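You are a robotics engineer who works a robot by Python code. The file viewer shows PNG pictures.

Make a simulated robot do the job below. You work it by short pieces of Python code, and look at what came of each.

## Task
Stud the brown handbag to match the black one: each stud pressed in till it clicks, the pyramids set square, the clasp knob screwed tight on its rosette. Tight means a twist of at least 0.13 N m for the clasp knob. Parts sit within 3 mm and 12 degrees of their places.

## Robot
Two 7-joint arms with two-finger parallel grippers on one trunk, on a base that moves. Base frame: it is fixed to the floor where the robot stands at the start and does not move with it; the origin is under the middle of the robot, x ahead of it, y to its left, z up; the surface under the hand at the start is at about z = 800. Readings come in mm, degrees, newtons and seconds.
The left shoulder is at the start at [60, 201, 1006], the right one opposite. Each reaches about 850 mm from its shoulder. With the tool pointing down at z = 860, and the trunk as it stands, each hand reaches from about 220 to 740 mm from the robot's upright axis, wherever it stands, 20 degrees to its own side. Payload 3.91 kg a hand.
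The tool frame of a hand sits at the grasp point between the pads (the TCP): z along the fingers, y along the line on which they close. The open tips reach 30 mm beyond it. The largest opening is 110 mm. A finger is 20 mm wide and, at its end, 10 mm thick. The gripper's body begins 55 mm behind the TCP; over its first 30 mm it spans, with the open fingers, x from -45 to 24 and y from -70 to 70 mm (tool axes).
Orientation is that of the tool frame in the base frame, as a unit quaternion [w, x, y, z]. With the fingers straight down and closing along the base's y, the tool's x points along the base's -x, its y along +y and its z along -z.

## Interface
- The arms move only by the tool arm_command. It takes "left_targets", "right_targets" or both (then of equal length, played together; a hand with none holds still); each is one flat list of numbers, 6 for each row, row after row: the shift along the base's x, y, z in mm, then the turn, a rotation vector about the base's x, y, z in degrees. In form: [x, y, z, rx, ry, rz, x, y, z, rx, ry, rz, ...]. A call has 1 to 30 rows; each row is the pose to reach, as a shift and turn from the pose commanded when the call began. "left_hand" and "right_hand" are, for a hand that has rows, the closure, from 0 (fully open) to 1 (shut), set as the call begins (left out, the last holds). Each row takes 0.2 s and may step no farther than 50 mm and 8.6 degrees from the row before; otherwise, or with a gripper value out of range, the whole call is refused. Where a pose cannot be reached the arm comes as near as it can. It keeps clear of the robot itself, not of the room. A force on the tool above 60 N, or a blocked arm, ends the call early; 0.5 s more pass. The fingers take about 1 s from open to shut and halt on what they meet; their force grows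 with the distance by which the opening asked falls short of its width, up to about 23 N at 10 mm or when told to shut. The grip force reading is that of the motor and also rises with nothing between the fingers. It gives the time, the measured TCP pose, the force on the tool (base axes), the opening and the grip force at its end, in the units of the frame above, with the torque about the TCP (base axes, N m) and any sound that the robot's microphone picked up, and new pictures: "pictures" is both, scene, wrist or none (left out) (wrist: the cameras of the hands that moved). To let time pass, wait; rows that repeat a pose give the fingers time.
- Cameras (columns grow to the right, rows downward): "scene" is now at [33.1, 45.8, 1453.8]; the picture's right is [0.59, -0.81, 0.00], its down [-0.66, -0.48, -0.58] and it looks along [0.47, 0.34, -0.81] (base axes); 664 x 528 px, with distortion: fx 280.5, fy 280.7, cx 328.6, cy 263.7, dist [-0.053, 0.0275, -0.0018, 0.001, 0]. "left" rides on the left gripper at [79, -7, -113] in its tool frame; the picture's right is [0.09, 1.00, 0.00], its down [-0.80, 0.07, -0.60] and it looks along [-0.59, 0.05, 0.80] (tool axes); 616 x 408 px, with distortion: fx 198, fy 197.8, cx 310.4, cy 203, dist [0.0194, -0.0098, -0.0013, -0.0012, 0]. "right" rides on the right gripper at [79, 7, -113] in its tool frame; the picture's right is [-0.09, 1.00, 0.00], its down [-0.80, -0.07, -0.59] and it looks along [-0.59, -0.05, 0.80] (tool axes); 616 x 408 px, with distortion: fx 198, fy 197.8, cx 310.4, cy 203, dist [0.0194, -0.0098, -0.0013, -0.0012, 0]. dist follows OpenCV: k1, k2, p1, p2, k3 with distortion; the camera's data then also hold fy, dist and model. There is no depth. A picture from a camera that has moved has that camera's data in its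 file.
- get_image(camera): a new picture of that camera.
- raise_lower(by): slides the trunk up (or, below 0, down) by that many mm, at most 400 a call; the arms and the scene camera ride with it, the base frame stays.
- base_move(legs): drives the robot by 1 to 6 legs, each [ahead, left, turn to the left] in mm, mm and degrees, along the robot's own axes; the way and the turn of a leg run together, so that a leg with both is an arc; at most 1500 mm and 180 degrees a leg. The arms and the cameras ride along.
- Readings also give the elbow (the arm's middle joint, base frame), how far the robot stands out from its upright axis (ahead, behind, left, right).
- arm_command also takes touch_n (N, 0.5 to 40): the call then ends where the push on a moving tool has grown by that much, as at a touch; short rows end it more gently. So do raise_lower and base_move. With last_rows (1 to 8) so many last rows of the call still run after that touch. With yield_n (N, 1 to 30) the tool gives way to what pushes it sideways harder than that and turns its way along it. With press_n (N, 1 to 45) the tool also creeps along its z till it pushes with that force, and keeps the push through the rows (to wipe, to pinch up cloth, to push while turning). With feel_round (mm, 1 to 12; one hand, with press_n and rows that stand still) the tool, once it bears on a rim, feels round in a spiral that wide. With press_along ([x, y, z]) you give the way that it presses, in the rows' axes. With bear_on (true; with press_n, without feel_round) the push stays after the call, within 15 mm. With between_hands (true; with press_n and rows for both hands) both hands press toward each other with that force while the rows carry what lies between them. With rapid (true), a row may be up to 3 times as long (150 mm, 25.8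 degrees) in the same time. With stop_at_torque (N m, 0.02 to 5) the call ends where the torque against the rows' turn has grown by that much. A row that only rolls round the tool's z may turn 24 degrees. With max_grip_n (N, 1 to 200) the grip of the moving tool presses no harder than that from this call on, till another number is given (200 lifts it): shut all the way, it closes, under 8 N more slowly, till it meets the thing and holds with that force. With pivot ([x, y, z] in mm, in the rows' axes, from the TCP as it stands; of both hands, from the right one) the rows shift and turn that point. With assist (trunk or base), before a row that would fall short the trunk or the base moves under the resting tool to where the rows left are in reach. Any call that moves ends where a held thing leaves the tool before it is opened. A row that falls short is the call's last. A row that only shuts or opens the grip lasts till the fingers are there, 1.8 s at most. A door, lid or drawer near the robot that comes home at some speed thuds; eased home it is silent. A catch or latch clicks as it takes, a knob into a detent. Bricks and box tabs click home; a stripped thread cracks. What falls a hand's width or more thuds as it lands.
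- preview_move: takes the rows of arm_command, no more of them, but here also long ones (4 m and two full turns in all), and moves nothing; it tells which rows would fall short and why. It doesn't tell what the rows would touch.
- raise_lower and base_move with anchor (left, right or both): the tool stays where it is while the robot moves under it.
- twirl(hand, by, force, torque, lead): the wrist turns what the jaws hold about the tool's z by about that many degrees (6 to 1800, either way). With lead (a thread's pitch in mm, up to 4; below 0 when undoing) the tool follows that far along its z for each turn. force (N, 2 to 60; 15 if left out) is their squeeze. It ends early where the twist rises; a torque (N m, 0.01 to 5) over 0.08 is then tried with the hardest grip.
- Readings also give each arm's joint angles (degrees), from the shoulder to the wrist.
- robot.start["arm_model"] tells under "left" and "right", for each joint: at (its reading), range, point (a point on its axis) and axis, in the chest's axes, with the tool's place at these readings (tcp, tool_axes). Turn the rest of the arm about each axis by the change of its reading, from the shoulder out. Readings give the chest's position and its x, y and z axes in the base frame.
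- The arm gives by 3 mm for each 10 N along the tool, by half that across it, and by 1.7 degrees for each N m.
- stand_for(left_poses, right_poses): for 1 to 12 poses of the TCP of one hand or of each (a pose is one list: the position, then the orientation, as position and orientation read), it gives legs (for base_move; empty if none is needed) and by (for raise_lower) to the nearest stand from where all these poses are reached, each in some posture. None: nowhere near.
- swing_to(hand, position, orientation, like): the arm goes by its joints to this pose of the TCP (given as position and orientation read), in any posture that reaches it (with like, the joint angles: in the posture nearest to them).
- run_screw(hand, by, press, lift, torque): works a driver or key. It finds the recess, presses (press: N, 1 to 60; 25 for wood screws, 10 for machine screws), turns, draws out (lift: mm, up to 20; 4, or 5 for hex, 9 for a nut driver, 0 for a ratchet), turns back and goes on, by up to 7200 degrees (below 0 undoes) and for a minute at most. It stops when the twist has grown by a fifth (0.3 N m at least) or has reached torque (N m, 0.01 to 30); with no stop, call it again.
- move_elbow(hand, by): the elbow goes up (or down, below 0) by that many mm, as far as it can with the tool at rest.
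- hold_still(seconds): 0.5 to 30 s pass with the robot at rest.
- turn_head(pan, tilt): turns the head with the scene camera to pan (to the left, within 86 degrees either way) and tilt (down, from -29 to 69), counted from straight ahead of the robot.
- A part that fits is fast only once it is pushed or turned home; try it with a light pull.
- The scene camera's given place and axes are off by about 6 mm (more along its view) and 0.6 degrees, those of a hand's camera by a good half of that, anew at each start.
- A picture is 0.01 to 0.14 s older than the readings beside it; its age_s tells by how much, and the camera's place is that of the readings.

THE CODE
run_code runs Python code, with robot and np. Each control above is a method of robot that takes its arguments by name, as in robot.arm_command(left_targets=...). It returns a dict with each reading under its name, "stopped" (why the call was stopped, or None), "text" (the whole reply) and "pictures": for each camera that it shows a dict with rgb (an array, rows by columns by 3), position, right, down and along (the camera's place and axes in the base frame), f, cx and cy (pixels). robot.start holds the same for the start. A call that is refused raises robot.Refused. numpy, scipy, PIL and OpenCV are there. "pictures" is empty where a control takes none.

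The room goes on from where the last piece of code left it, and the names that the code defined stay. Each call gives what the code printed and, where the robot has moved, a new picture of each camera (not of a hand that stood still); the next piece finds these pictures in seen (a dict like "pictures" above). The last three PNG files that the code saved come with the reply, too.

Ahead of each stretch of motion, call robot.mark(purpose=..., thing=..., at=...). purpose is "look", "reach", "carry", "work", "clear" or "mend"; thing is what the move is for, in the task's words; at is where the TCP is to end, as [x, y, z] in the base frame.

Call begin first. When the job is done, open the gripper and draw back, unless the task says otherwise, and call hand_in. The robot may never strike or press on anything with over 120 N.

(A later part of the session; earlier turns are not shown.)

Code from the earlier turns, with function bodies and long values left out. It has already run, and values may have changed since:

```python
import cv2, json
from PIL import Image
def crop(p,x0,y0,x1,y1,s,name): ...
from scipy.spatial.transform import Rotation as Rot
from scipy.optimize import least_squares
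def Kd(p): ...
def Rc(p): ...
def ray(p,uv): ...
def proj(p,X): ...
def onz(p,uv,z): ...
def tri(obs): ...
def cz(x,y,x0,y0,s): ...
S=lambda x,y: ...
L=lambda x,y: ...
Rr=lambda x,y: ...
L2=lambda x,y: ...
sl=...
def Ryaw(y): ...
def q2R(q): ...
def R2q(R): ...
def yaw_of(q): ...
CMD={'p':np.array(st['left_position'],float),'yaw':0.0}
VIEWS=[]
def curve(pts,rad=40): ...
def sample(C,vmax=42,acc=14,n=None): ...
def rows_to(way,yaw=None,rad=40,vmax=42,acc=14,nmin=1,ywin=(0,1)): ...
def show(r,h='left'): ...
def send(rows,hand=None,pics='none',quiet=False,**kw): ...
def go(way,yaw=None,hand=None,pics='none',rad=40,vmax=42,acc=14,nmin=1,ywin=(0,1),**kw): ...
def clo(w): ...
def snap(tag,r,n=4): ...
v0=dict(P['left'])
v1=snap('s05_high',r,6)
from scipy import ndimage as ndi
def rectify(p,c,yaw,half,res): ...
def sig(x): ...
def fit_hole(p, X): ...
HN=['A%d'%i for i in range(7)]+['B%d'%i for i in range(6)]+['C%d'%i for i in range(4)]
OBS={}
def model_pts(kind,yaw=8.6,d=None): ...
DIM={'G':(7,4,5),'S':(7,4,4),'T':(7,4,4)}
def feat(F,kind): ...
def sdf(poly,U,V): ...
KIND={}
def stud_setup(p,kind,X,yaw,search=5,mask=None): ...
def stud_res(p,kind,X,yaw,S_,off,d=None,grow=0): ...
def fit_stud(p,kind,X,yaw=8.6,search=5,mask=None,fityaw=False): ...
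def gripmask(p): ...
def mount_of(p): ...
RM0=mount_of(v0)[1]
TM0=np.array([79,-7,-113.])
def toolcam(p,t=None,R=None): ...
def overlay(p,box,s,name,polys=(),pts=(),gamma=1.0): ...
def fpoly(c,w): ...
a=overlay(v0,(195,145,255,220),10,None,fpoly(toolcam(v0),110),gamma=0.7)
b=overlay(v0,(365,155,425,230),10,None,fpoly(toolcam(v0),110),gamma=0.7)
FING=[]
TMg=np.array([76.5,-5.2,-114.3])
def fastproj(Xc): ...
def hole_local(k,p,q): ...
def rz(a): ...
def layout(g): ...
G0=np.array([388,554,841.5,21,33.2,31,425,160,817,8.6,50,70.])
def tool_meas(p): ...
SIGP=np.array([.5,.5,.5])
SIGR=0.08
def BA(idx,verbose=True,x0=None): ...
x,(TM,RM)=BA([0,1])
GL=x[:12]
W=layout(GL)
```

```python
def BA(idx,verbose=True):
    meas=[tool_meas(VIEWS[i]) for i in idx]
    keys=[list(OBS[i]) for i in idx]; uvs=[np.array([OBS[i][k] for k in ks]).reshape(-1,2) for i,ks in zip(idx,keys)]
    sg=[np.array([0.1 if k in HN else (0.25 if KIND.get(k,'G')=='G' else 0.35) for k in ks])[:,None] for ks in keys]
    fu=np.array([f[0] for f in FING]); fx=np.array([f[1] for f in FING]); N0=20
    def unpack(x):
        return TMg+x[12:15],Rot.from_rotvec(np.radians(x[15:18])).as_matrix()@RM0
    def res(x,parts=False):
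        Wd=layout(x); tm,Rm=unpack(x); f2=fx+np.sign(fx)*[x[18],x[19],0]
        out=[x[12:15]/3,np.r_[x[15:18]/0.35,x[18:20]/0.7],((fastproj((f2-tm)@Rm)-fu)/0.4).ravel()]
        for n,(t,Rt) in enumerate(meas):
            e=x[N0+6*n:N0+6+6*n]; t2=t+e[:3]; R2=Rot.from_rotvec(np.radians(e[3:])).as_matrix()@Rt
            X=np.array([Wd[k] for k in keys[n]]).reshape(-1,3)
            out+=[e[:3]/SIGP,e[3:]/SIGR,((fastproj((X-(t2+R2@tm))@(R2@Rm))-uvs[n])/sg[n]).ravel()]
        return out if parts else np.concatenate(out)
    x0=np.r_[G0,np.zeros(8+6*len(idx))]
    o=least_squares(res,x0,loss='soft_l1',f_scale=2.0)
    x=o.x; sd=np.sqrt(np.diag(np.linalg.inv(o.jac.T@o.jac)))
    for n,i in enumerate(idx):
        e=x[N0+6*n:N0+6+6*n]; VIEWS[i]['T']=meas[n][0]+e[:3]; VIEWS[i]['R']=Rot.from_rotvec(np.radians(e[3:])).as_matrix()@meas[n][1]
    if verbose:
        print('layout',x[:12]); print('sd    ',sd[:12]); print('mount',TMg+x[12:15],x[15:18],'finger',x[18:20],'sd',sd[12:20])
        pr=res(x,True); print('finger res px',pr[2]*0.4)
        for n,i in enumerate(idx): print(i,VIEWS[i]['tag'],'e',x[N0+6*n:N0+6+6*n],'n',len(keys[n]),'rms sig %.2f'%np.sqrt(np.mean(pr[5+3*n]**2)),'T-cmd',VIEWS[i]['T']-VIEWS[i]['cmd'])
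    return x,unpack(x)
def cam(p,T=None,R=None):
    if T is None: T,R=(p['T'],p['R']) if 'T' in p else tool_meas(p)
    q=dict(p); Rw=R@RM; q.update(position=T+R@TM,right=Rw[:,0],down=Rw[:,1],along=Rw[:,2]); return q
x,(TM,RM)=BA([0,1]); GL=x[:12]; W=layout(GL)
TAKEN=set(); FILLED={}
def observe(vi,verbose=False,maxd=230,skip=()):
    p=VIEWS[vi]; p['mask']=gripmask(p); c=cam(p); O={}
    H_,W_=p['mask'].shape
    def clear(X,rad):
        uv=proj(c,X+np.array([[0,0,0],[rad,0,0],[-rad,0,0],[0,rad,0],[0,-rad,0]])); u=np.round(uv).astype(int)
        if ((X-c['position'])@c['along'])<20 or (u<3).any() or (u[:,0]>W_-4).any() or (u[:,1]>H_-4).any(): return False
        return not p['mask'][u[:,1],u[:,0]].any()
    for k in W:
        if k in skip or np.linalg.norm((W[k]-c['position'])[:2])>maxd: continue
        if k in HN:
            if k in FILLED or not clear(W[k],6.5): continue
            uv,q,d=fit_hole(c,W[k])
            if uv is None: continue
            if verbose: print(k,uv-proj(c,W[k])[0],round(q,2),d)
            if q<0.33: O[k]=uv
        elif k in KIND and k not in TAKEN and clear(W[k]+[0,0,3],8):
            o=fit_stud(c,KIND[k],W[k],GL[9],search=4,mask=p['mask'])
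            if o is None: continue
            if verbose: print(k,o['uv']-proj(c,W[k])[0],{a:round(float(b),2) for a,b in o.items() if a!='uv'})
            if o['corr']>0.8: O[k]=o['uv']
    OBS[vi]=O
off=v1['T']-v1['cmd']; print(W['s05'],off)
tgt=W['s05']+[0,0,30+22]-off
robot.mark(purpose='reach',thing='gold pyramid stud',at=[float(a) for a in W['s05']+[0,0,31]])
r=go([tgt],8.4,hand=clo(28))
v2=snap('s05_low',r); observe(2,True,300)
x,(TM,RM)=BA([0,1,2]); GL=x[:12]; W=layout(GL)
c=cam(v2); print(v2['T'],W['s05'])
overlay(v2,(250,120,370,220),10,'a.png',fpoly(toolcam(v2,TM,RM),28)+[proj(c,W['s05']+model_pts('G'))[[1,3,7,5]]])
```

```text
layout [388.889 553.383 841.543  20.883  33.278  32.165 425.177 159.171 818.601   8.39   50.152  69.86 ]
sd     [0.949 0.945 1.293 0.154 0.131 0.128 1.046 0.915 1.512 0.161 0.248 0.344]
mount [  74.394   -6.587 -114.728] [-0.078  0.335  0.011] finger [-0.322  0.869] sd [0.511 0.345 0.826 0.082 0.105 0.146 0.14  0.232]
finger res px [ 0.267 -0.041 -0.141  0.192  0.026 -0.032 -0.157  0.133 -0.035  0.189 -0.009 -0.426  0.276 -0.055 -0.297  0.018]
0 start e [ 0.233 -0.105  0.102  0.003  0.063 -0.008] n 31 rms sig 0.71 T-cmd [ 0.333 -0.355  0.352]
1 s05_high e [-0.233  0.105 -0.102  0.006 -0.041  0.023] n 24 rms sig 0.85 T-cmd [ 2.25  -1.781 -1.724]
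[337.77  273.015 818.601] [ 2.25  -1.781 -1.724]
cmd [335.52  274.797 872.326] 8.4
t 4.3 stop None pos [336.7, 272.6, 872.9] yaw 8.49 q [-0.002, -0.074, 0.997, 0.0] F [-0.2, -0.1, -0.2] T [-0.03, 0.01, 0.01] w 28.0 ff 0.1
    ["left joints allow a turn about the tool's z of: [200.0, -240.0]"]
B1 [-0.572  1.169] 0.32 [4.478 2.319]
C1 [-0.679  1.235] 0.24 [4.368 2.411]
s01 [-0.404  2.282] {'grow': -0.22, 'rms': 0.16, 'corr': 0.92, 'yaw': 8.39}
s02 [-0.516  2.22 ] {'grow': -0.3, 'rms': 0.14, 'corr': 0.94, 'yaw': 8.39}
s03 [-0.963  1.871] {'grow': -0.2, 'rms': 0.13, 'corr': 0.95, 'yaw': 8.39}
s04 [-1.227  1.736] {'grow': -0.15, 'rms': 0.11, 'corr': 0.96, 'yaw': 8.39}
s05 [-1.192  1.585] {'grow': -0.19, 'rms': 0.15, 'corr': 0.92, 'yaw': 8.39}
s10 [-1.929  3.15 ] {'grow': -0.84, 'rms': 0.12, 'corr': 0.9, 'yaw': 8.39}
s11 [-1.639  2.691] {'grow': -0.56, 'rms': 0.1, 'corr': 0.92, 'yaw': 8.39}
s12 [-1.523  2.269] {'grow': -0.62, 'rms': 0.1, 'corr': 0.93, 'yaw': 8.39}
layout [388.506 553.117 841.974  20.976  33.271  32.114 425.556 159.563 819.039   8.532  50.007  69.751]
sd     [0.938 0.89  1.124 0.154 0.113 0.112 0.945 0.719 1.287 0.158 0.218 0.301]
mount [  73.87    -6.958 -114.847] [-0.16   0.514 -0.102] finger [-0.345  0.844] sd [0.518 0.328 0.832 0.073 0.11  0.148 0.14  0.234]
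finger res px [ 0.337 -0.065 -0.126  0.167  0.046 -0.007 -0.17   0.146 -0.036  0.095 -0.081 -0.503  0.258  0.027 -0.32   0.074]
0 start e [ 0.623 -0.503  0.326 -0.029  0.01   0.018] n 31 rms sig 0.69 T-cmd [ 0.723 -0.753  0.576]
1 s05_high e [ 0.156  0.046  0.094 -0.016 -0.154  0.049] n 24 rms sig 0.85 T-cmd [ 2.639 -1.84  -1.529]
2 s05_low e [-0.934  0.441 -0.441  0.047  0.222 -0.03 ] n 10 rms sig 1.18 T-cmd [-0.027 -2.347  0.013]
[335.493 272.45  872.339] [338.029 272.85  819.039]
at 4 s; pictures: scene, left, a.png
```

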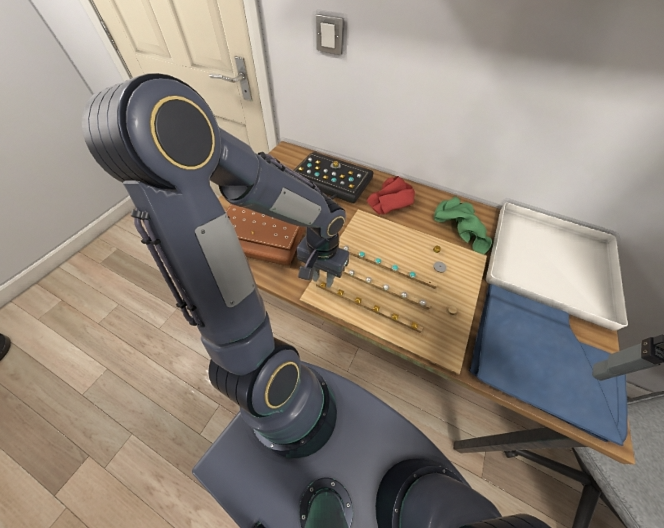

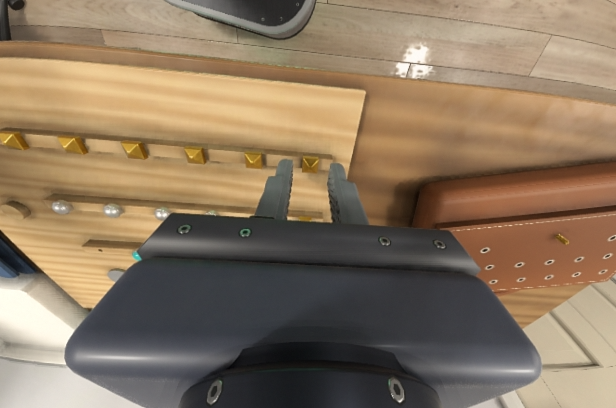

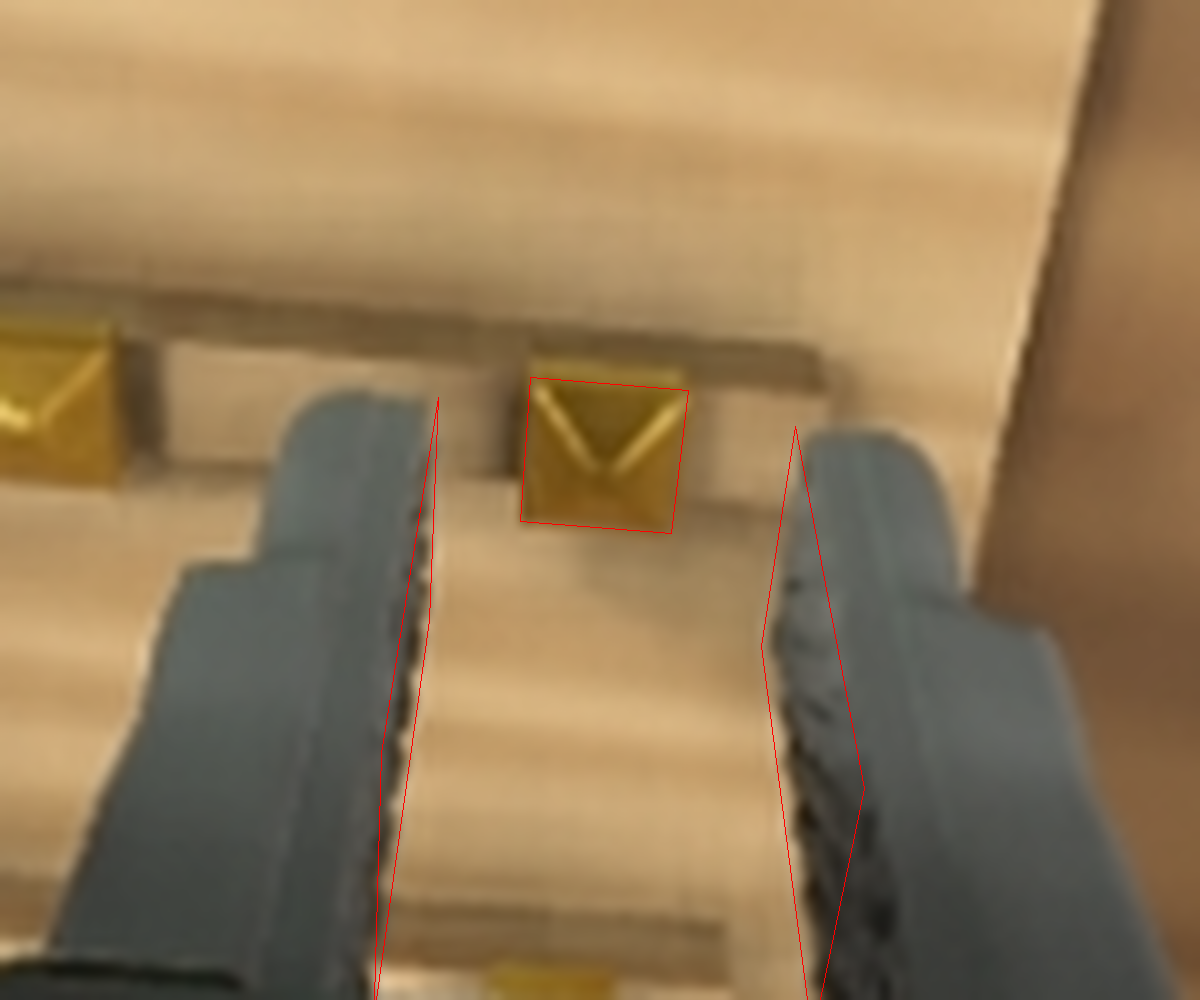

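```python
SIGP=np.array([.7,.7,.6]); SIGR=0.18
x,(TM,RM)=BA([0,1,2]); GL=x[:12]; W=layout(GL)
d=W['s05']+[0,0,30]-v2['T']; print(d, 'tilt',v2['R'][:,2])
zs=[-6,-12,-17,-19.5]+list(np.arange(-20.5,-28,-0.8))
rows=[[d[0]*min(1,-z/12),d[1]*min(1,-z/12),z,0,0,0] for z in zs]
p0=CMD['p'].copy()
r=send(rows,touch_n=2.0)
print(r['text'])
v3=snap('s05_touch',r); observe(3,True,300)
x,(TM,RM)=BA([0,1,2,3]); GL=x[:12]; W=layout(GL)
c=cam(v3); print(v3['T'],W['s05'])
overlay(v3,(250,120,370,220),10,'a.png',fpoly(toolcam(v3,TM,RM),28)+[proj(c,W['s05']+model_pts('G'))[[1,3,7,5]]])
```

```text
layout [388.506 553.124 841.898  20.962  33.27   32.11  425.552 159.398 818.761   8.515  50.053  69.797]
sd     [1.11  1.051 1.231 0.181 0.131 0.13  1.082 0.878 1.405 0.185 0.251 0.341]
mount [  73.821   -6.891 -114.943] [-0.157  0.547 -0.057] finger [-0.342  0.858] sd [0.594 0.425 0.843 0.112 0.159 0.155 0.14  0.234]
finger res px [ 0.312 -0.051 -0.132  0.187  0.042 -0.022 -0.155  0.141 -0.032  0.149 -0.062 -0.45   0.25  -0.023 -0.308  0.039]
0 start e [ 0.865 -0.453  0.252 -0.035  0.042  0.052] n 31 rms sig 0.67 T-cmd [ 0.965 -0.703  0.502]
1 s05_high e [-0.045  0.005 -0.056 -0.006 -0.251  0.074] n 24 rms sig 0.84 T-cmd [ 2.438 -1.881 -1.679]
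2 s05_low e [-0.793  0.447 -0.193  0.06   0.567  0.001] n 10 rms sig 0.86 T-cmd [ 0.114 -2.34   0.261]
[  2.362   0.361 -23.826] tilt [-0.014  0.001 -1.   ]
cmd [337.882 275.157 844.626] 8.4
t 6.8 stop stopped in row 10 (left hand): the force on the tool changed by as much as was asked; the commanded pose now lies on the row's line, as far along as the tool got pos [337.6, 274.2, 850.2] yaw 8.38 q [-0.002, -0.073, 0.997, -0.001] F [-0.4, -1.3, 2.5] T [-0.04, 0.02, -0.02] w 28.4 ff 0.6
    ["left joints allow a turn about the tool's z of: [210.0, -240.0]", "stopped in row 10 (left hand): the force on the tool changed by as much as was asked; the commanded pose now lies on the row's line, as far along as the tool got"]
time: 6.8
left_position: [337.6, 274.2, 850.2]
left_orientation: [-0.002, -0.073, 0.997, -0.001]
left_wrist_force: [-0.4, -1.3, 2.5]
left_torque: [-0.04, 0.02, -0.02]
left_width: 28.4
left_finger_force: 0.6
left_joint angles: [6.0, 16.9, -5.1, 126.7, -31.2, 37.1, 22.9]
left_elbow: [157.7, 326.7, 1306.3]
right_position: [308.9, -252.6, 1117.6]
right_orientation: [-0.001, 0.0, 1.0, 0.0]
right_wrist_force: [0.5, 0.4, 0.0]
right_torque: [-0.03, 0.0, 0.03]
right_width: 110.0
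right_finger_force: 0.1
right_joint angles: [-39.0, -10.3, -20.9, 102.9, -22.7, 93.3, 18.5]
right_elbow: [13.1, -350.0, 1304.2]
left joints allow a turn about the tool's z of: [210.0, -240.0]
trunk travel left (down, up): [-450.0, 140.0]
robot x, y, heading: [-4.3, 4.6, 0.3]
stands out: [392.0, 287.0, 387.0, 425.0]
chest position: [1.3, 0.1, 1004.7]
chest axes: [[1.0, 0.0, -0.0009], [0.0, 1.0, 0.0002], [0.0009, -0.0002, 1.0]]
head pan, tilt: [35.9, 54.4]
stopped in row 10 (left hand): the force on the tool changed by as much as was asked; the commanded pose now lies on the row's line, as far along as the tool got
B1 [-0.313 -0.035] 0.2 [4.539 2.016]
C1 [-0.132  0.053] 0.28 [4.675 2.26 ]
s01 [-0.484 -1.081] {'grow': -0.21, 'rms': 0.19, 'corr': 0.88, 'yaw': 8.52}
s02 [-0.623 -1.151] {'grow': -0.19, 'rms': 0.16, 'corr': 0.92, 'yaw': 8.52}
s03 [-0.601 -1.071] {'grow': -0.23, 'rms': 0.13, 'corr': 0.94, 'yaw': 8.52}
s04 [-0.592 -1.01 ] {'grow': -0.05, 'rms': 0.13, 'corr': 0.94, 'yaw': 8.52}
s05 [-0.469 -1.153] {'grow': 0.39, 'rms': 0.22, 'corr': 0.76, 'yaw': 8.52}
s10 [-2.099  0.397] {'grow': -1.12, 'rms': 0.13, 'corr': 0.88, 'yaw': 8.52}
s11 [-2.049  0.28 ] {'grow': -1.0, 'rms': 0.12, 'corr': 0.89, 'yaw': 8.52}
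s12 [-1.373  0.11 ] {'grow': -0.83, 'rms': 0.12, 'corr': 0.89, 'yaw': 8.52}
layout [388.389 553.24  841.787  20.93   33.308  32.111 425.542 159.263 818.313   8.523  50.061  69.904]
sd     [1.061 0.978 1.112 0.176 0.119 0.119 0.992 0.747 1.258 0.178 0.227 0.311]
mount [  73.269   -7.127 -115.188] [-0.228  0.759 -0.092] finger [-0.359  0.855] sd [0.582 0.396 0.844 0.101 0.153 0.154 0.14  0.234]
finger res px [ 0.34  -0.052 -0.126  0.193  0.054 -0.022 -0.144  0.144 -0.027  0.143 -0.1   -0.444  0.223 -0.023 -0.31   0.037]
0 start e [ 1.009 -0.567  0.354 -0.063 -0.059  0.028] n 31 rms sig 0.68 T-cmd [ 1.109 -0.817  0.604]
1 s05_high e [-0.294 -0.054 -0.163 -0.015 -0.436  0.04 ] n 24 rms sig 0.85 T-cmd [ 2.189 -1.94  -1.785]
2 s05_low e [-1.066  0.323 -0.332  0.074  0.4   -0.021] n 10 rms sig 0.79 T-cmd [-0.159 -2.464  0.122]
3 s05_touch e [0.326 0.269 0.143 0.028 0.326 0.096] n 9 rms sig 1.19 T-cmd [-0.118 -1.449  5.438]
[337.764 273.709 850.063] [337.862 272.674 818.313]
at 7 s; pictures: scene, left, a.png
```

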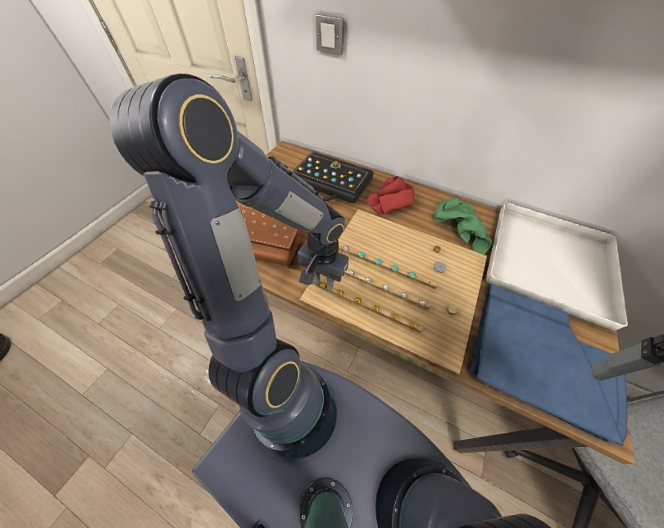

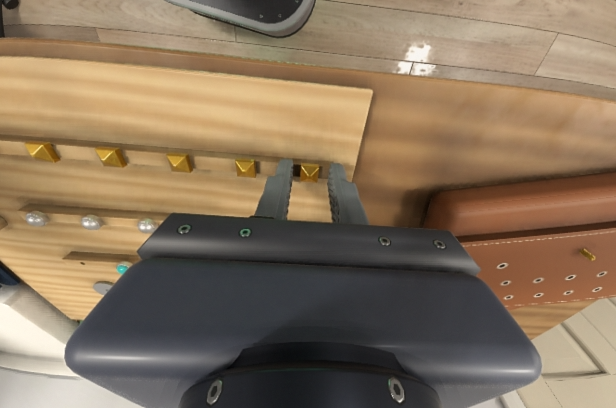

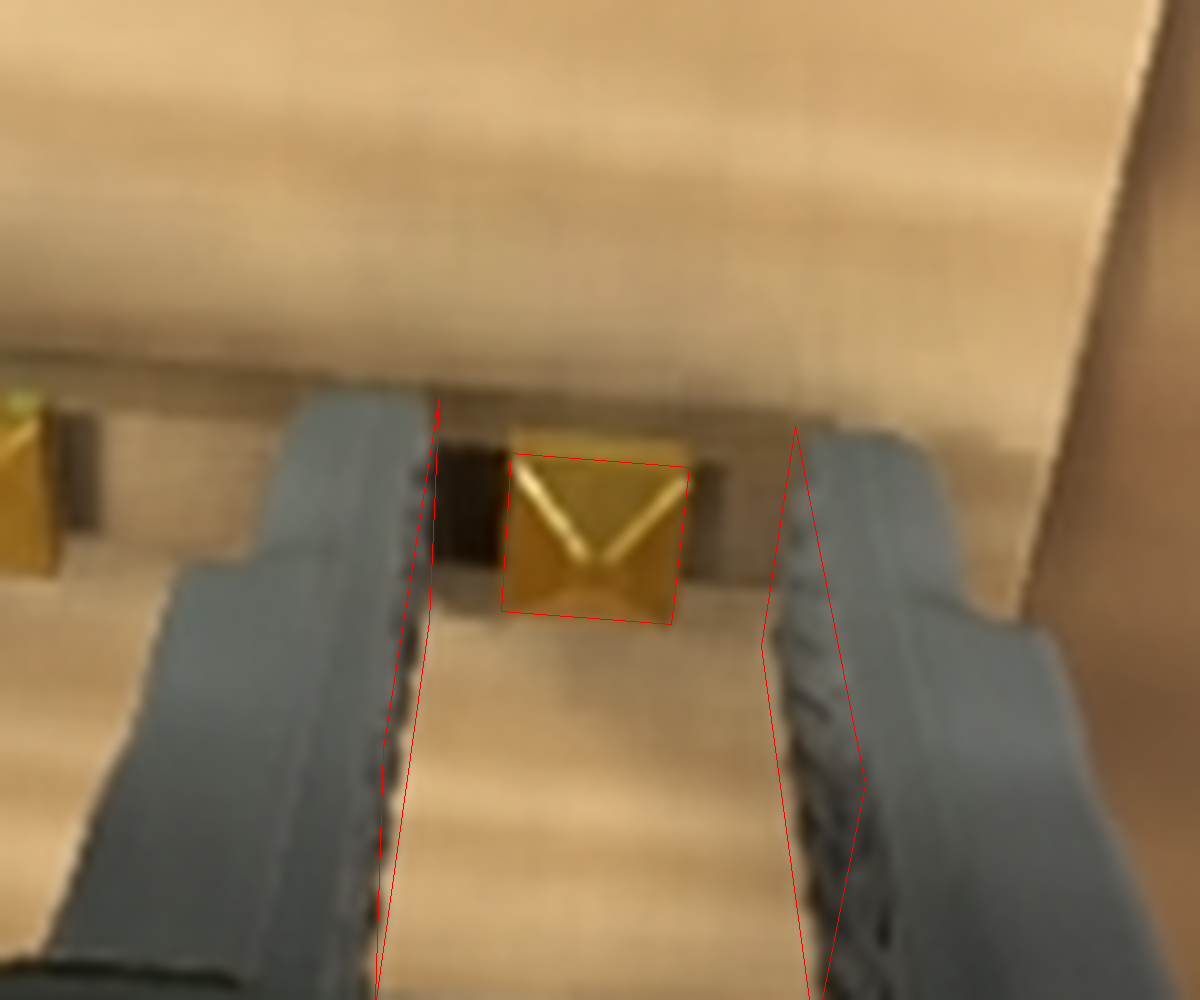

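```python
CMD['p'][2]=849.2; v3['cmd']=CMD['p'].copy()
for kind,names in (('G',['s00','s01','s02','s03','s04','s05']),('S',['s10','s11','s12','s13','s14','s25'])):
    items=[]
    for vi in (0,1,2,3):
        c=cam(VIEWS[vi])
        for k in names:
            if k in OBS[vi]:
                S_=stud_setup(c,kind,W[k],8.5,3,VIEWS[vi]['mask'])
                if S_ and S_[3][0]>0.87: items.append((c,k,S_))
    def res(x):
        return np.concatenate([stud_res(c,kind,W[k],8.5,S_,x[4+2*n:6+2*n],x[:3],x[3]) for n,(c,k,S_) in enumerate(items)])
    o=least_squares(res,np.r_[DIM[kind],0.01,np.array([[s[3][1],s[3][2]] for _,_,s in items]).ravel()+0.01],loss='soft_l1',f_scale=0.12,max_nfev=25)
    print(kind,len(items),o.x[:4])
crop(v3,15,130,165,300,7,'a.png')
crop(v3,480,230,616,310,8,'b.png')
```

```text
Traceback (most recent call last):
  File "code14", line 13, in <module>
    o=least_squares(res,np.r_[DIM[kind],0.01,np.array([[s[3][1],s[3][2]] for _,_,s in items]).ravel()+0.01],loss='soft_l1',f_scale=0.12,max_nfev=25)
  File "code14", line 12, in res
    return np.concatenate([stud_res(c,kind,W[k],8.5,S_,x[4+2*n:6+2*n],x[:3],x[3]) for n,(c,k,S_) in enumerate(items)])
                           ~~~~~~~~^^^^^^^^^^^^^^^^^^^^^^^^^^^^^^^^^^^^^^^^^^^^^^
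  File "code9", line 26, in stud_res
    poly=proj(p,X+model_pts(kind,yaw,d))+off
                  ~~~~~~~~~^^^^^^^^^^^^
  File "code8", line 9, in model_pts
    d=d or DIM[kind]
      ^^^^^^^^^^^^^^
ValueError: The truth value of an array with more than one element is ambiguous. Use a.any() or a.all()
at 7 s; pictures: none, as the robot has not moved
```

```python
for kind,names in (('G',['s00','s01','s02','s03','s04','s05']),('S',['s10','s11','s12','s13','s14','s25'])):
    items=[]
    for vi in (0,1,2,3):
        c=cam(VIEWS[vi])
        for k in names:
            if k in OBS[vi]:
                S_=stud_setup(c,kind,W[k],8.5,3,VIEWS[vi]['mask'])
                if S_ and S_[3][0]>0.87: items.append((c,k,S_))
    def res(x):
        return np.concatenate([stud_res(c,kind,W[k],8.5,S_,x[4+2*n:6+2*n],tuple(x[:3]),x[3]) for n,(c,k,S_) in enumerate(items)])
    o=least_squares(res,np.r_[DIM[kind],0.01,np.array([[s[3][1],s[3][2]] for _,_,s in items]).ravel()+0.01],loss='soft_l1',f_scale=0.12,max_nfev=25)
    print(kind,len(items),o.x[:4])
crop(v3,15,130,165,300,7,'a.png')
crop(v3,480,230,616,310,8,'b.png')
```

```text
G 18 [6.809 3.963 6.288 0.062]
S 16 [6.349 1.071 3.505 0.856]
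at 7 s; pictures: a.png, b.png
```

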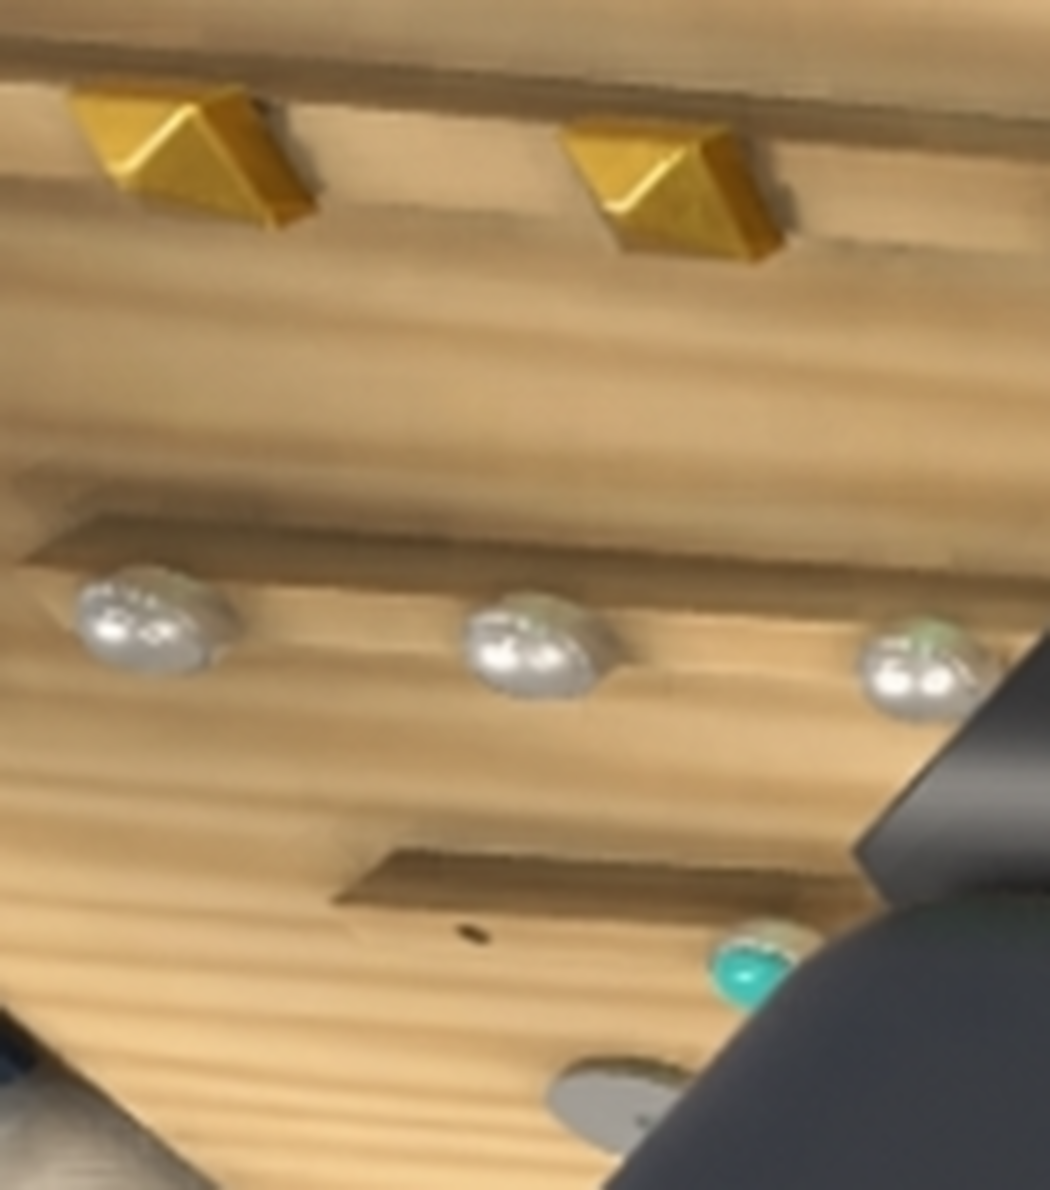

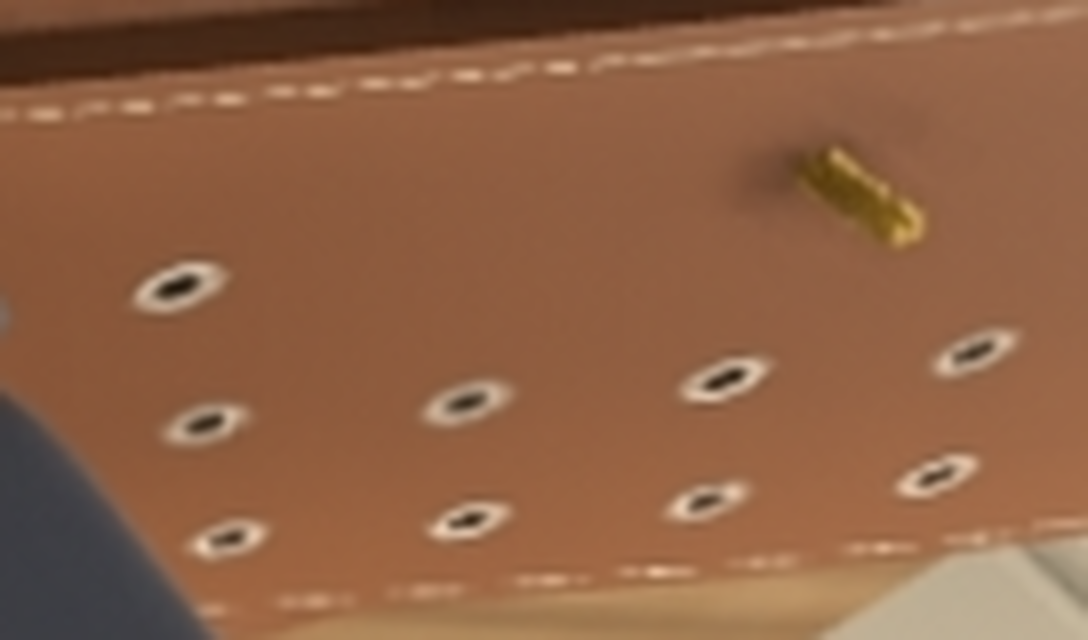

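```python
DIM={'G':(6.9,4,6),'S':(6.8,1.0,4),'T':(6.8,1.0,4)}
Z0={'G':0,'S':3.0,'T':3.0}
_mp=model_pts
def model_pts(kind,yaw=8.6,d=None):
    return _mp(kind,yaw,d)+[0,0,Z0[kind]]
r=send([[0.1,-0.9,1.4,0,0,0]])
r=send([[0,0,0,0,0,0]],hand=1.0)
v4=snap('s05_grip',r)
TAKEN.add('s05')
for vi in (0,1): 
    TAKEN.discard('s05'); observe(vi,False,420)
for vi in (2,3): observe(vi,False,420)
TAKEN.add('s05'); observe(4,True,420)
x,(TM,RM)=BA([0,1,2,3,4]); GL=x[:12]; W=layout(GL)
c=cam(v4); print(v4['T'],W['s05'])
overlay(v4,(270,140,350,210),14,'a.png',fpoly(toolcam(v4,TM,RM),14))
```

```text
cmd [337.982 274.257 850.6  ] 8.4
t 7.5 stop None pos [337.9, 274.0, 852.1] yaw 8.49 q [-0.002, -0.074, 0.997, 0.0] F [-0.5, -0.2, 1.0] T [0.02, -0.02, 0.01] w 28.1 ff 0.0
    ["left joints allow a turn about the tool's z of: [210.0, -240.0]"]
cmd [337.982 274.257 850.6  ] 8.4
t 8.2 stop None pos [337.9, 273.5, 852.6] yaw 8.49 q [-0.002, -0.074, 0.997, 0.0] F [-0.5, -0.8, -0.2] T [-0.01, 0.02, 0.03] w 12.9 ff 22.6
    ["left joints allow a turn about the tool's z of: [210.0, -240.0]"]
A2 [-0.183  1.08 ] 0.23 [4.562 2.18 ]
A3 [-0.018  1.229] 0.36 [4.669 1.817]
A4 [0.113 1.548] 0.35 [4.688 2.106]
A5 [0.347 1.54 ] 0.37 [4.495 2.495]
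B1 [-0.016  1.411] 0.19 [4.528 2.072]
B2 [0.096 1.526] 0.2 [4.659 2.122]
B3 [0.273 1.595] 0.33 [4.583 2.236]
B4 [0.508 1.815] 0.18 [4.535 2.121]
C1 [0.164 1.602] 0.27 [4.637 2.288]
s01 [-1.785  0.673] {'grow': -0.08, 'rms': 0.19, 'corr': 0.87, 'yaw': 8.52}
s02 [-1.773  0.673] {'grow': 0.01, 'rms': 0.16, 'corr': 0.9, 'yaw': 8.52}
s03 [-1.389  0.75 ] {'grow': -0.03, 'rms': 0.14, 'corr': 0.93, 'yaw': 8.52}
s04 [-0.977  0.851] {'grow': 0.15, 'rms': 0.13, 'corr': 0.95, 'yaw': 8.52}
s10 [-1.748  0.736] {'grow': 0.32, 'rms': 0.09, 'corr': 0.93, 'yaw': 8.52}
s11 [-1.794  0.847] {'grow': 0.06, 'rms': 0.07, 'corr': 0.96, 'yaw': 8.52}
s12 [-1.369  0.936] {'grow': -0.1, 'rms': 0.08, 'corr': 0.94, 'yaw': 8.52}
layout [388.852 552.294 842.607  20.878  33.184  32.07  425.031 159.334 819.478   8.458  49.957  69.603]
sd     [1.001 0.956 1.059 0.166 0.111 0.111 0.93  0.664 1.177 0.169 0.213 0.294]
mount [  74.333   -6.629 -114.692] [-0.092  0.347  0.006] finger [-0.326  0.856] sd [0.5   0.357 0.826 0.086 0.098 0.15  0.14  0.232]
finger res px [ 0.28  -0.042 -0.13   0.192  0.022 -0.035 -0.162  0.13  -0.044  0.188 -0.021 -0.425  0.283 -0.059 -0.289  0.013]
0 start e [ 0.406 -0.769  0.266 -0.013  0.023 -0.005] n 30 rms sig 0.54 T-cmd [ 0.506 -1.019  0.516]
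1 s05_high e [ 0.021 -0.146  0.313  0.007 -0.127  0.032] n 24 rms sig 0.47 T-cmd [ 2.504 -2.032 -1.309]
2 s05_low e [-1.117  0.391 -0.194  0.019  0.102 -0.07 ] n 15 rms sig 0.60 T-cmd [-0.21  -2.396  0.26 ]
3 s05_touch e [ 0.572  0.164  0.386 -0.004  0.044  0.053] n 12 rms sig 0.84 T-cmd [ 0.129 -1.553  1.106]
4 s05_grip e [-0.068  0.285 -0.937  0.003  0.052  0.063] n 13 rms sig 0.81 T-cmd [-0.346 -1.476  0.918]
[337.635 272.781 851.518] [337.816 272.631 819.478]
at 8 s; pictures: scene, left, a.png
```

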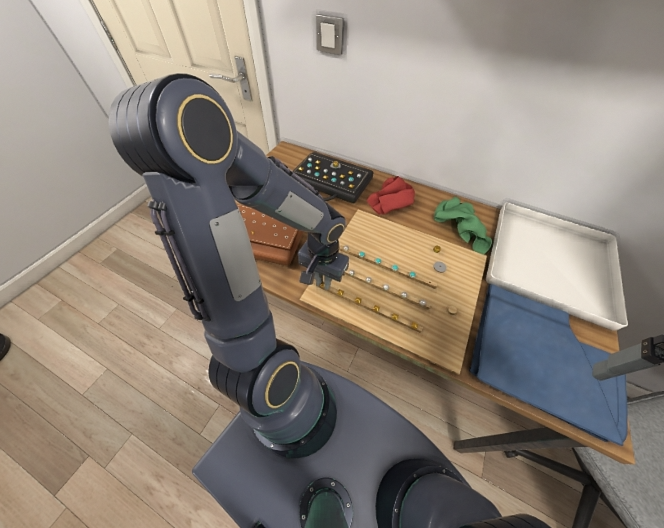

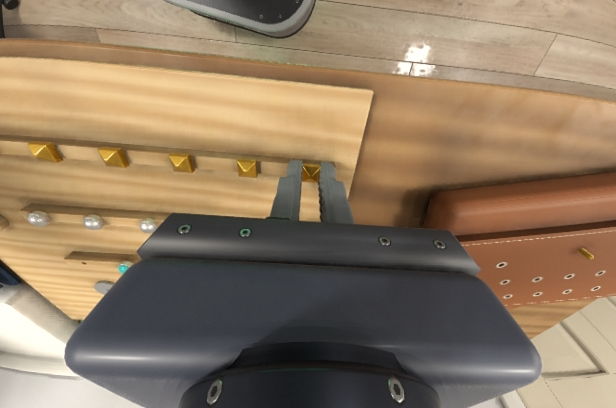

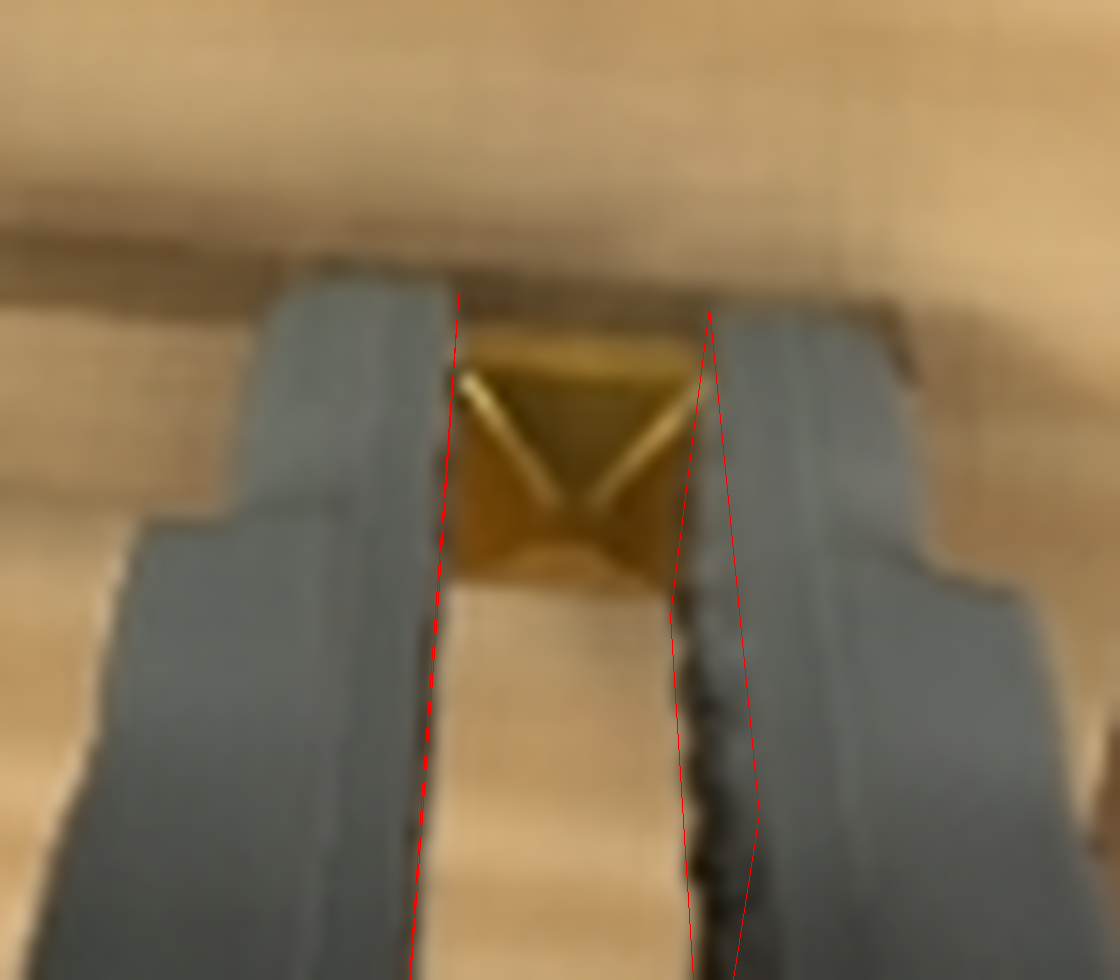

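```python
PAT=dict(zip(HN,'GSTGTSG'+'TGSSGT'+'SGGS'))
ZS=32.0
off=np.array([0.3,-1.2,0.5])
h='A3'; tgt=W[h]+[0,0,ZS+20]-off
robot.mark(purpose='carry',thing='gold pyramid stud',at=[float(a) for a in W[h]+[0,0,ZS]])
p=CMD['p'].copy()
rows=rows_to([[p[0],p[1],915],[tgt[0],tgt[1],918],tgt],GL[3],rad=[42,20],ywin=(0.15,0.85)); print(rows)
r=send(rows)
v5=snap('A3_hover',r); observe(5,True,300)
x,(TM,RM)=BA([0,1,2,3,4,5]); GL=x[:12]; W=layout(GL)
c=cam(v5); print(v5['T'],W[h],v5['R'][:,2])
overlay(v5,(270,130,350,210),13,'a.png',[],[proj(c,W[h])[0]])
```

```text
[[  0.      0.      7.973   0.      0.      0.   ]
 [  0.09    0.326  29.225   0.      0.      0.   ]
 [  4.321  15.594  58.443   0.      0.      0.426]
 [ 14.667  52.936  64.946   0.      0.      2.364]
 [ 25.311  91.354  65.343   0.      0.      4.301]
 [ 35.956 129.772  65.739   0.      0.      6.239]
 [ 46.6   168.19   66.136   0.      0.      8.176]
 [ 57.245 206.608  66.532   0.      0.     10.114]
 [ 67.889 245.025  66.929   0.      0.     12.052]
 [ 77.101 278.273  66.501   0.      0.     12.478]
 [ 80.489 290.5    51.474   0.      0.     12.478]
 [ 80.535 290.665  43.507   0.      0.     12.478]]
cmd [418.517 564.923 894.107] 20.88
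t 11.6 stop None pos [420.5, 565.1, 897.6] yaw 20.73 q [-0.002, -0.18, 0.984, -0.001] F [0.3, 0.3, -1.2] T [0.03, 0.01, -0.01] w 12.9 ff 23.1
    ["left joints allow a turn about the tool's z of: [170.0, -230.0]"]
A0 [-1.11   1.252] 0.11 [4.302 2.425]
A1 [-1.427  1.208] 0.12 [4.221 2.514]
A2 [-1.631  1.165] 0.12 [4.218 2.488]
A3 [-1.715  1.075] 0.34 [4.174 2.463]
A4 [-1.906  1.112] 0.12 [4.207 2.445]
A5 [-1.975  1.141] 0.1 [4.348 2.412]
A6 [-2.073  1.142] 0.12 [4.348 2.431]
B0 [-1.402  1.521] 0.11 [4.245 2.482]
B1 [-1.679  1.462] 0.1 [4.253 2.497]
B2 [-1.904  1.406] 0.1 [4.217 2.497]
B3 [-2.058  1.355] 0.11 [4.198 2.523]
B4 [-2.16   1.315] 0.1 [4.254 2.487]
B5 [-2.205  1.262] 0.1 [4.245 2.442]
C0 [-1.415  2.004] 0.1 [4.258 2.499]
C1 [-1.753  1.879] 0.1 [4.26  2.499]
C2 [-2.468  1.509] 0.1 [4.287 2.509]
C3 [-2.451  1.412] 0.09 [4.36  2.451]
layout [389.877 551.76  842.689  20.726  33.118  32.081 424.842 158.909 819.497   8.258  49.993  69.631]
sd     [0.729 0.622 0.967 0.124 0.077 0.076 0.836 0.586 1.079 0.127 0.171 0.24 ]
mount [  74.436   -6.214 -114.559] [-0.03   0.299  0.181] finger [-0.325  0.836] sd [0.482 0.303 0.815 0.077 0.088 0.121 0.14  0.23 ]
finger res px [ 0.221  0.004 -0.114  0.238 -0.05  -0.094 -0.165  0.09  -0.086  0.358  0.018 -0.276  0.314 -0.226 -0.208 -0.116]
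0 start e [ 0.656 -0.803  0.017 -0.003 -0.038 -0.034] n 30 rms sig 0.54 T-cmd [ 0.756 -1.053  0.267]
1 s05_high e [ 0.104 -0.227  0.393  0.032 -0.111  0.002] n 24 rms sig 0.47 T-cmd [ 2.587 -2.114 -1.229]
2 s05_low e [-1.008  0.299 -0.099  0.051  0.12  -0.104] n 15 rms sig 0.63 T-cmd [-0.1   -2.488  0.355]
3 s05_touch e [0.703 0.049 0.488 0.032 0.07  0.02 ] n 12 rms sig 0.87 T-cmd [ 0.259 -1.668  1.209]
4 s05_grip e [ 0.058  0.169 -0.836  0.04   0.075  0.03 ] n 13 rms sig 0.86 T-cmd [-0.221 -1.593  1.019]
5 A3_hover e [-0.618  0.431 -0.059 -0.096 -0.047 -0.042] n 16 rms sig 0.38 T-cmd [ 1.531 -0.626  2.76 ]
[420.047 564.297 896.867] [419.882 563.113 842.689] [-0.001 -0.005 -1.   ]
at 12 s; pictures: scene, left, a.png
```

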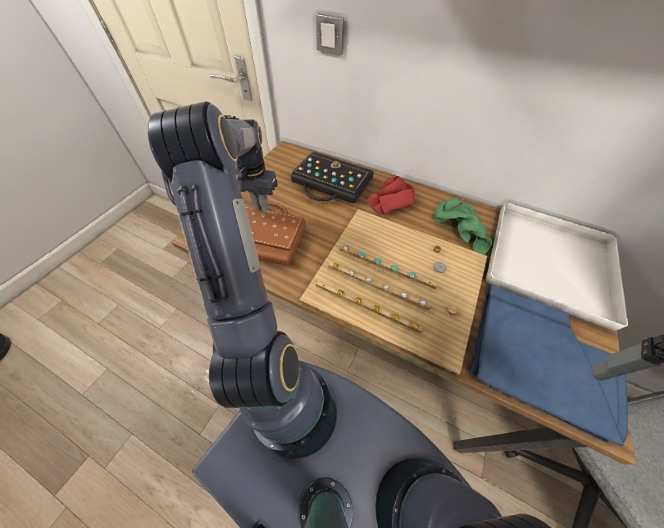

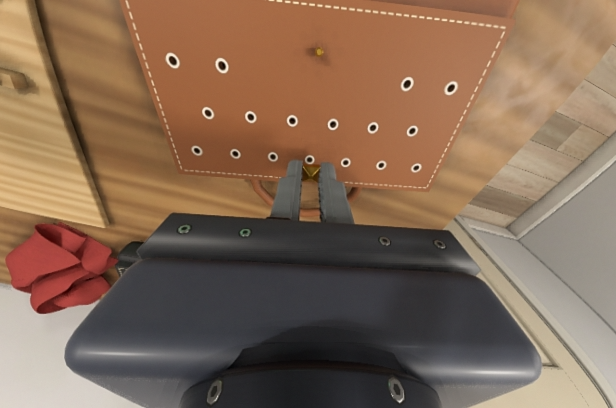

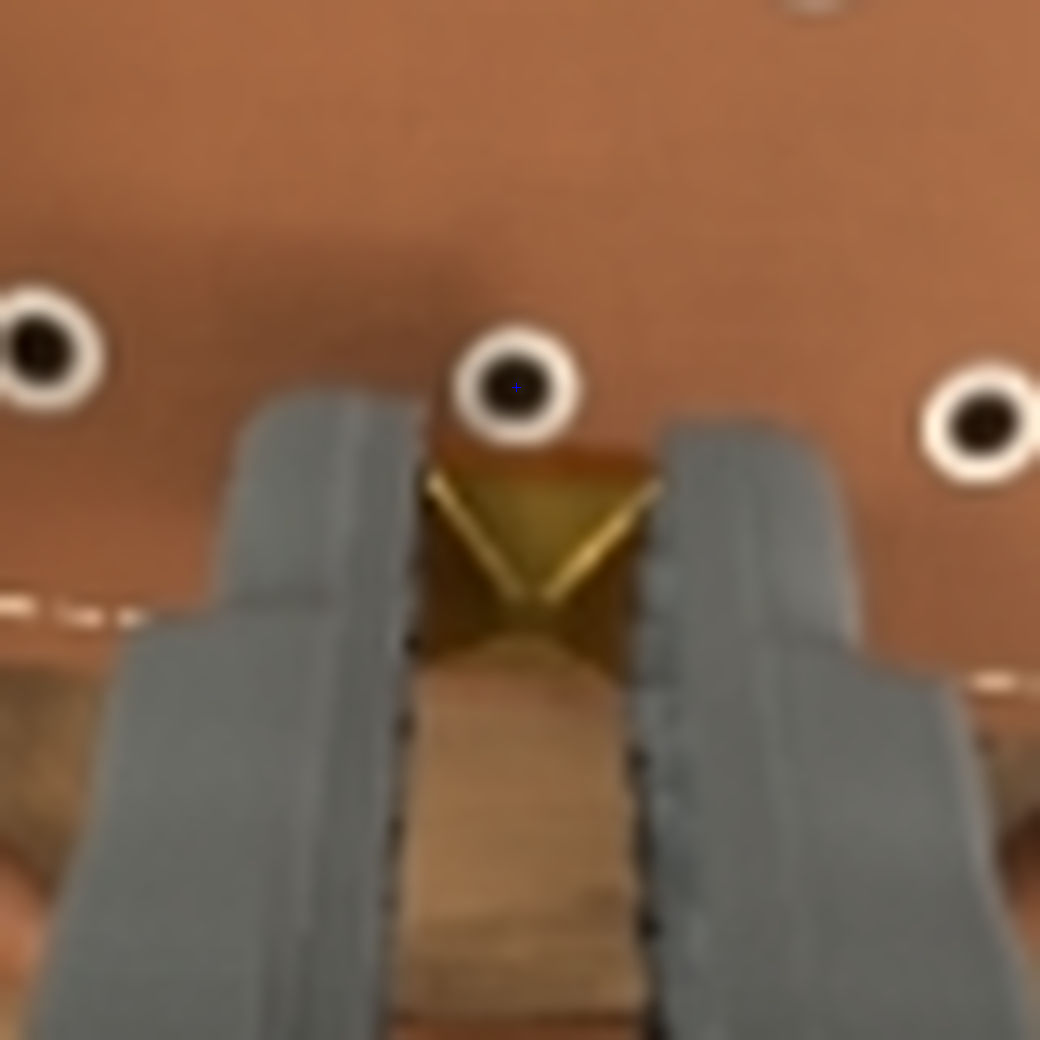

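```python
stud_t=v4['R'].T@(W['s05']-v4['T']); print('stud in tool',stud_t)
stud_t[1]=0
Xs=v5['T']+v5['R']@(stud_t+[0,0,6]); d=W[h]-Xs; d[2]-=6; print(d)
zs=[-4,-8,-10.5]+list(np.arange(-12,d[2]-2,-1.2))
rows=[[d[0]*min(1,-z/8),d[1]*min(1,-z/8),z,0,0,0] for z in zs]
p0=CMD['p'].copy()
r=send(rows,touch_n=3.0)
v6=snap('A3_touch',r); observe(6,False,300,skip=('A3',))
x,(TM,RM)=BA([0,1,2,3,4,5,6]); GL=x[:12]; W=layout(GL)
c=cam(v6); print(v6['T'],W[h],v6['R'][:,2],'stud rel hole',v6['T']+v6['R']@stud_t-W[h])
overlay(v6,(270,130,350,210),13,'a.png',[],[proj(c,W[h])[0]])
```

```text
stud in tool [-0.414 -0.168 32.12 ]
[ -0.501  -1.149 -22.057]
cmd [418.016 563.773 870.107] 20.88
t 13.8 stop stopped in row 8 (left hand): the force on the tool changed by as much as was asked; the commanded pose now lies on the row's line, as far along as the tool got pos [417.2, 562.1, 881.3] yaw 20.73 q [-0.002, -0.18, 0.984, -0.001] F [0.3, 0.4, 0.8] T [0.0, 0.03, -0.01] w 12.9 ff 23.1
    ["left joints allow a turn about the tool's z of: [170.0, -230.0]", "stopped in row 8 (left hand): the force on the tool changed by as much as was asked; the commanded pose now lies on the row's line, as far along as the tool got"]
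layout [389.716 551.51  842.778  20.745  33.086  32.055 424.775 158.962 819.604   8.272  49.966  69.589]
sd     [0.622 0.501 0.937 0.107 0.066 0.065 0.81  0.565 1.05  0.11  0.159 0.224]
mount [  74.442   -6.175 -114.528] [-0.017  0.291  0.184] finger [-0.326  0.83 ] sd [0.473 0.276 0.813 0.071 0.081 0.108 0.14  0.229]
finger res px [ 0.223  0.002 -0.11   0.235 -0.055 -0.095 -0.169  0.09  -0.087  0.353  0.019 -0.283  0.323 -0.223 -0.2   -0.112]
0 start e [ 0.614 -0.894 -0.14  -0.001 -0.032 -0.018] n 30 rms sig 0.54 T-cmd [ 0.714 -1.144  0.11 ]
1 s05_high e [ 0.09  -0.25   0.374  0.038 -0.107  0.017] n 24 rms sig 0.47 T-cmd [ 2.574 -2.136 -1.249]
2 s05_low e [-1.016  0.272 -0.083  0.058  0.125 -0.088] n 15 rms sig 0.64 T-cmd [-0.109 -2.516  0.371]
3 s05_touch e [0.694 0.017 0.518 0.04  0.074 0.035] n 12 rms sig 0.87 T-cmd [ 0.251 -1.701  1.238]
4 s05_grip e [ 0.049  0.138 -0.806  0.047  0.08   0.046] n 13 rms sig 0.86 T-cmd [-0.229 -1.623  1.049]
5 A3_hover e [-0.76   0.2   -0.104 -0.087 -0.04  -0.02 ] n 16 rms sig 0.37 T-cmd [ 1.389 -0.857  2.715]
6 A3_touch e [ 0.167  0.396  0.164 -0.036 -0.04  -0.099] n 16 rms sig 0.42 T-cmd [-0.495 -2.194 11.28 ]
[417.521 561.579 881.387] [419.692 562.865 842.778] [-0.001 -0.004 -1.   ] stud rel hole [-1.827 -1.271  6.488]
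at 14 s; pictures: scene, left, a.png
```

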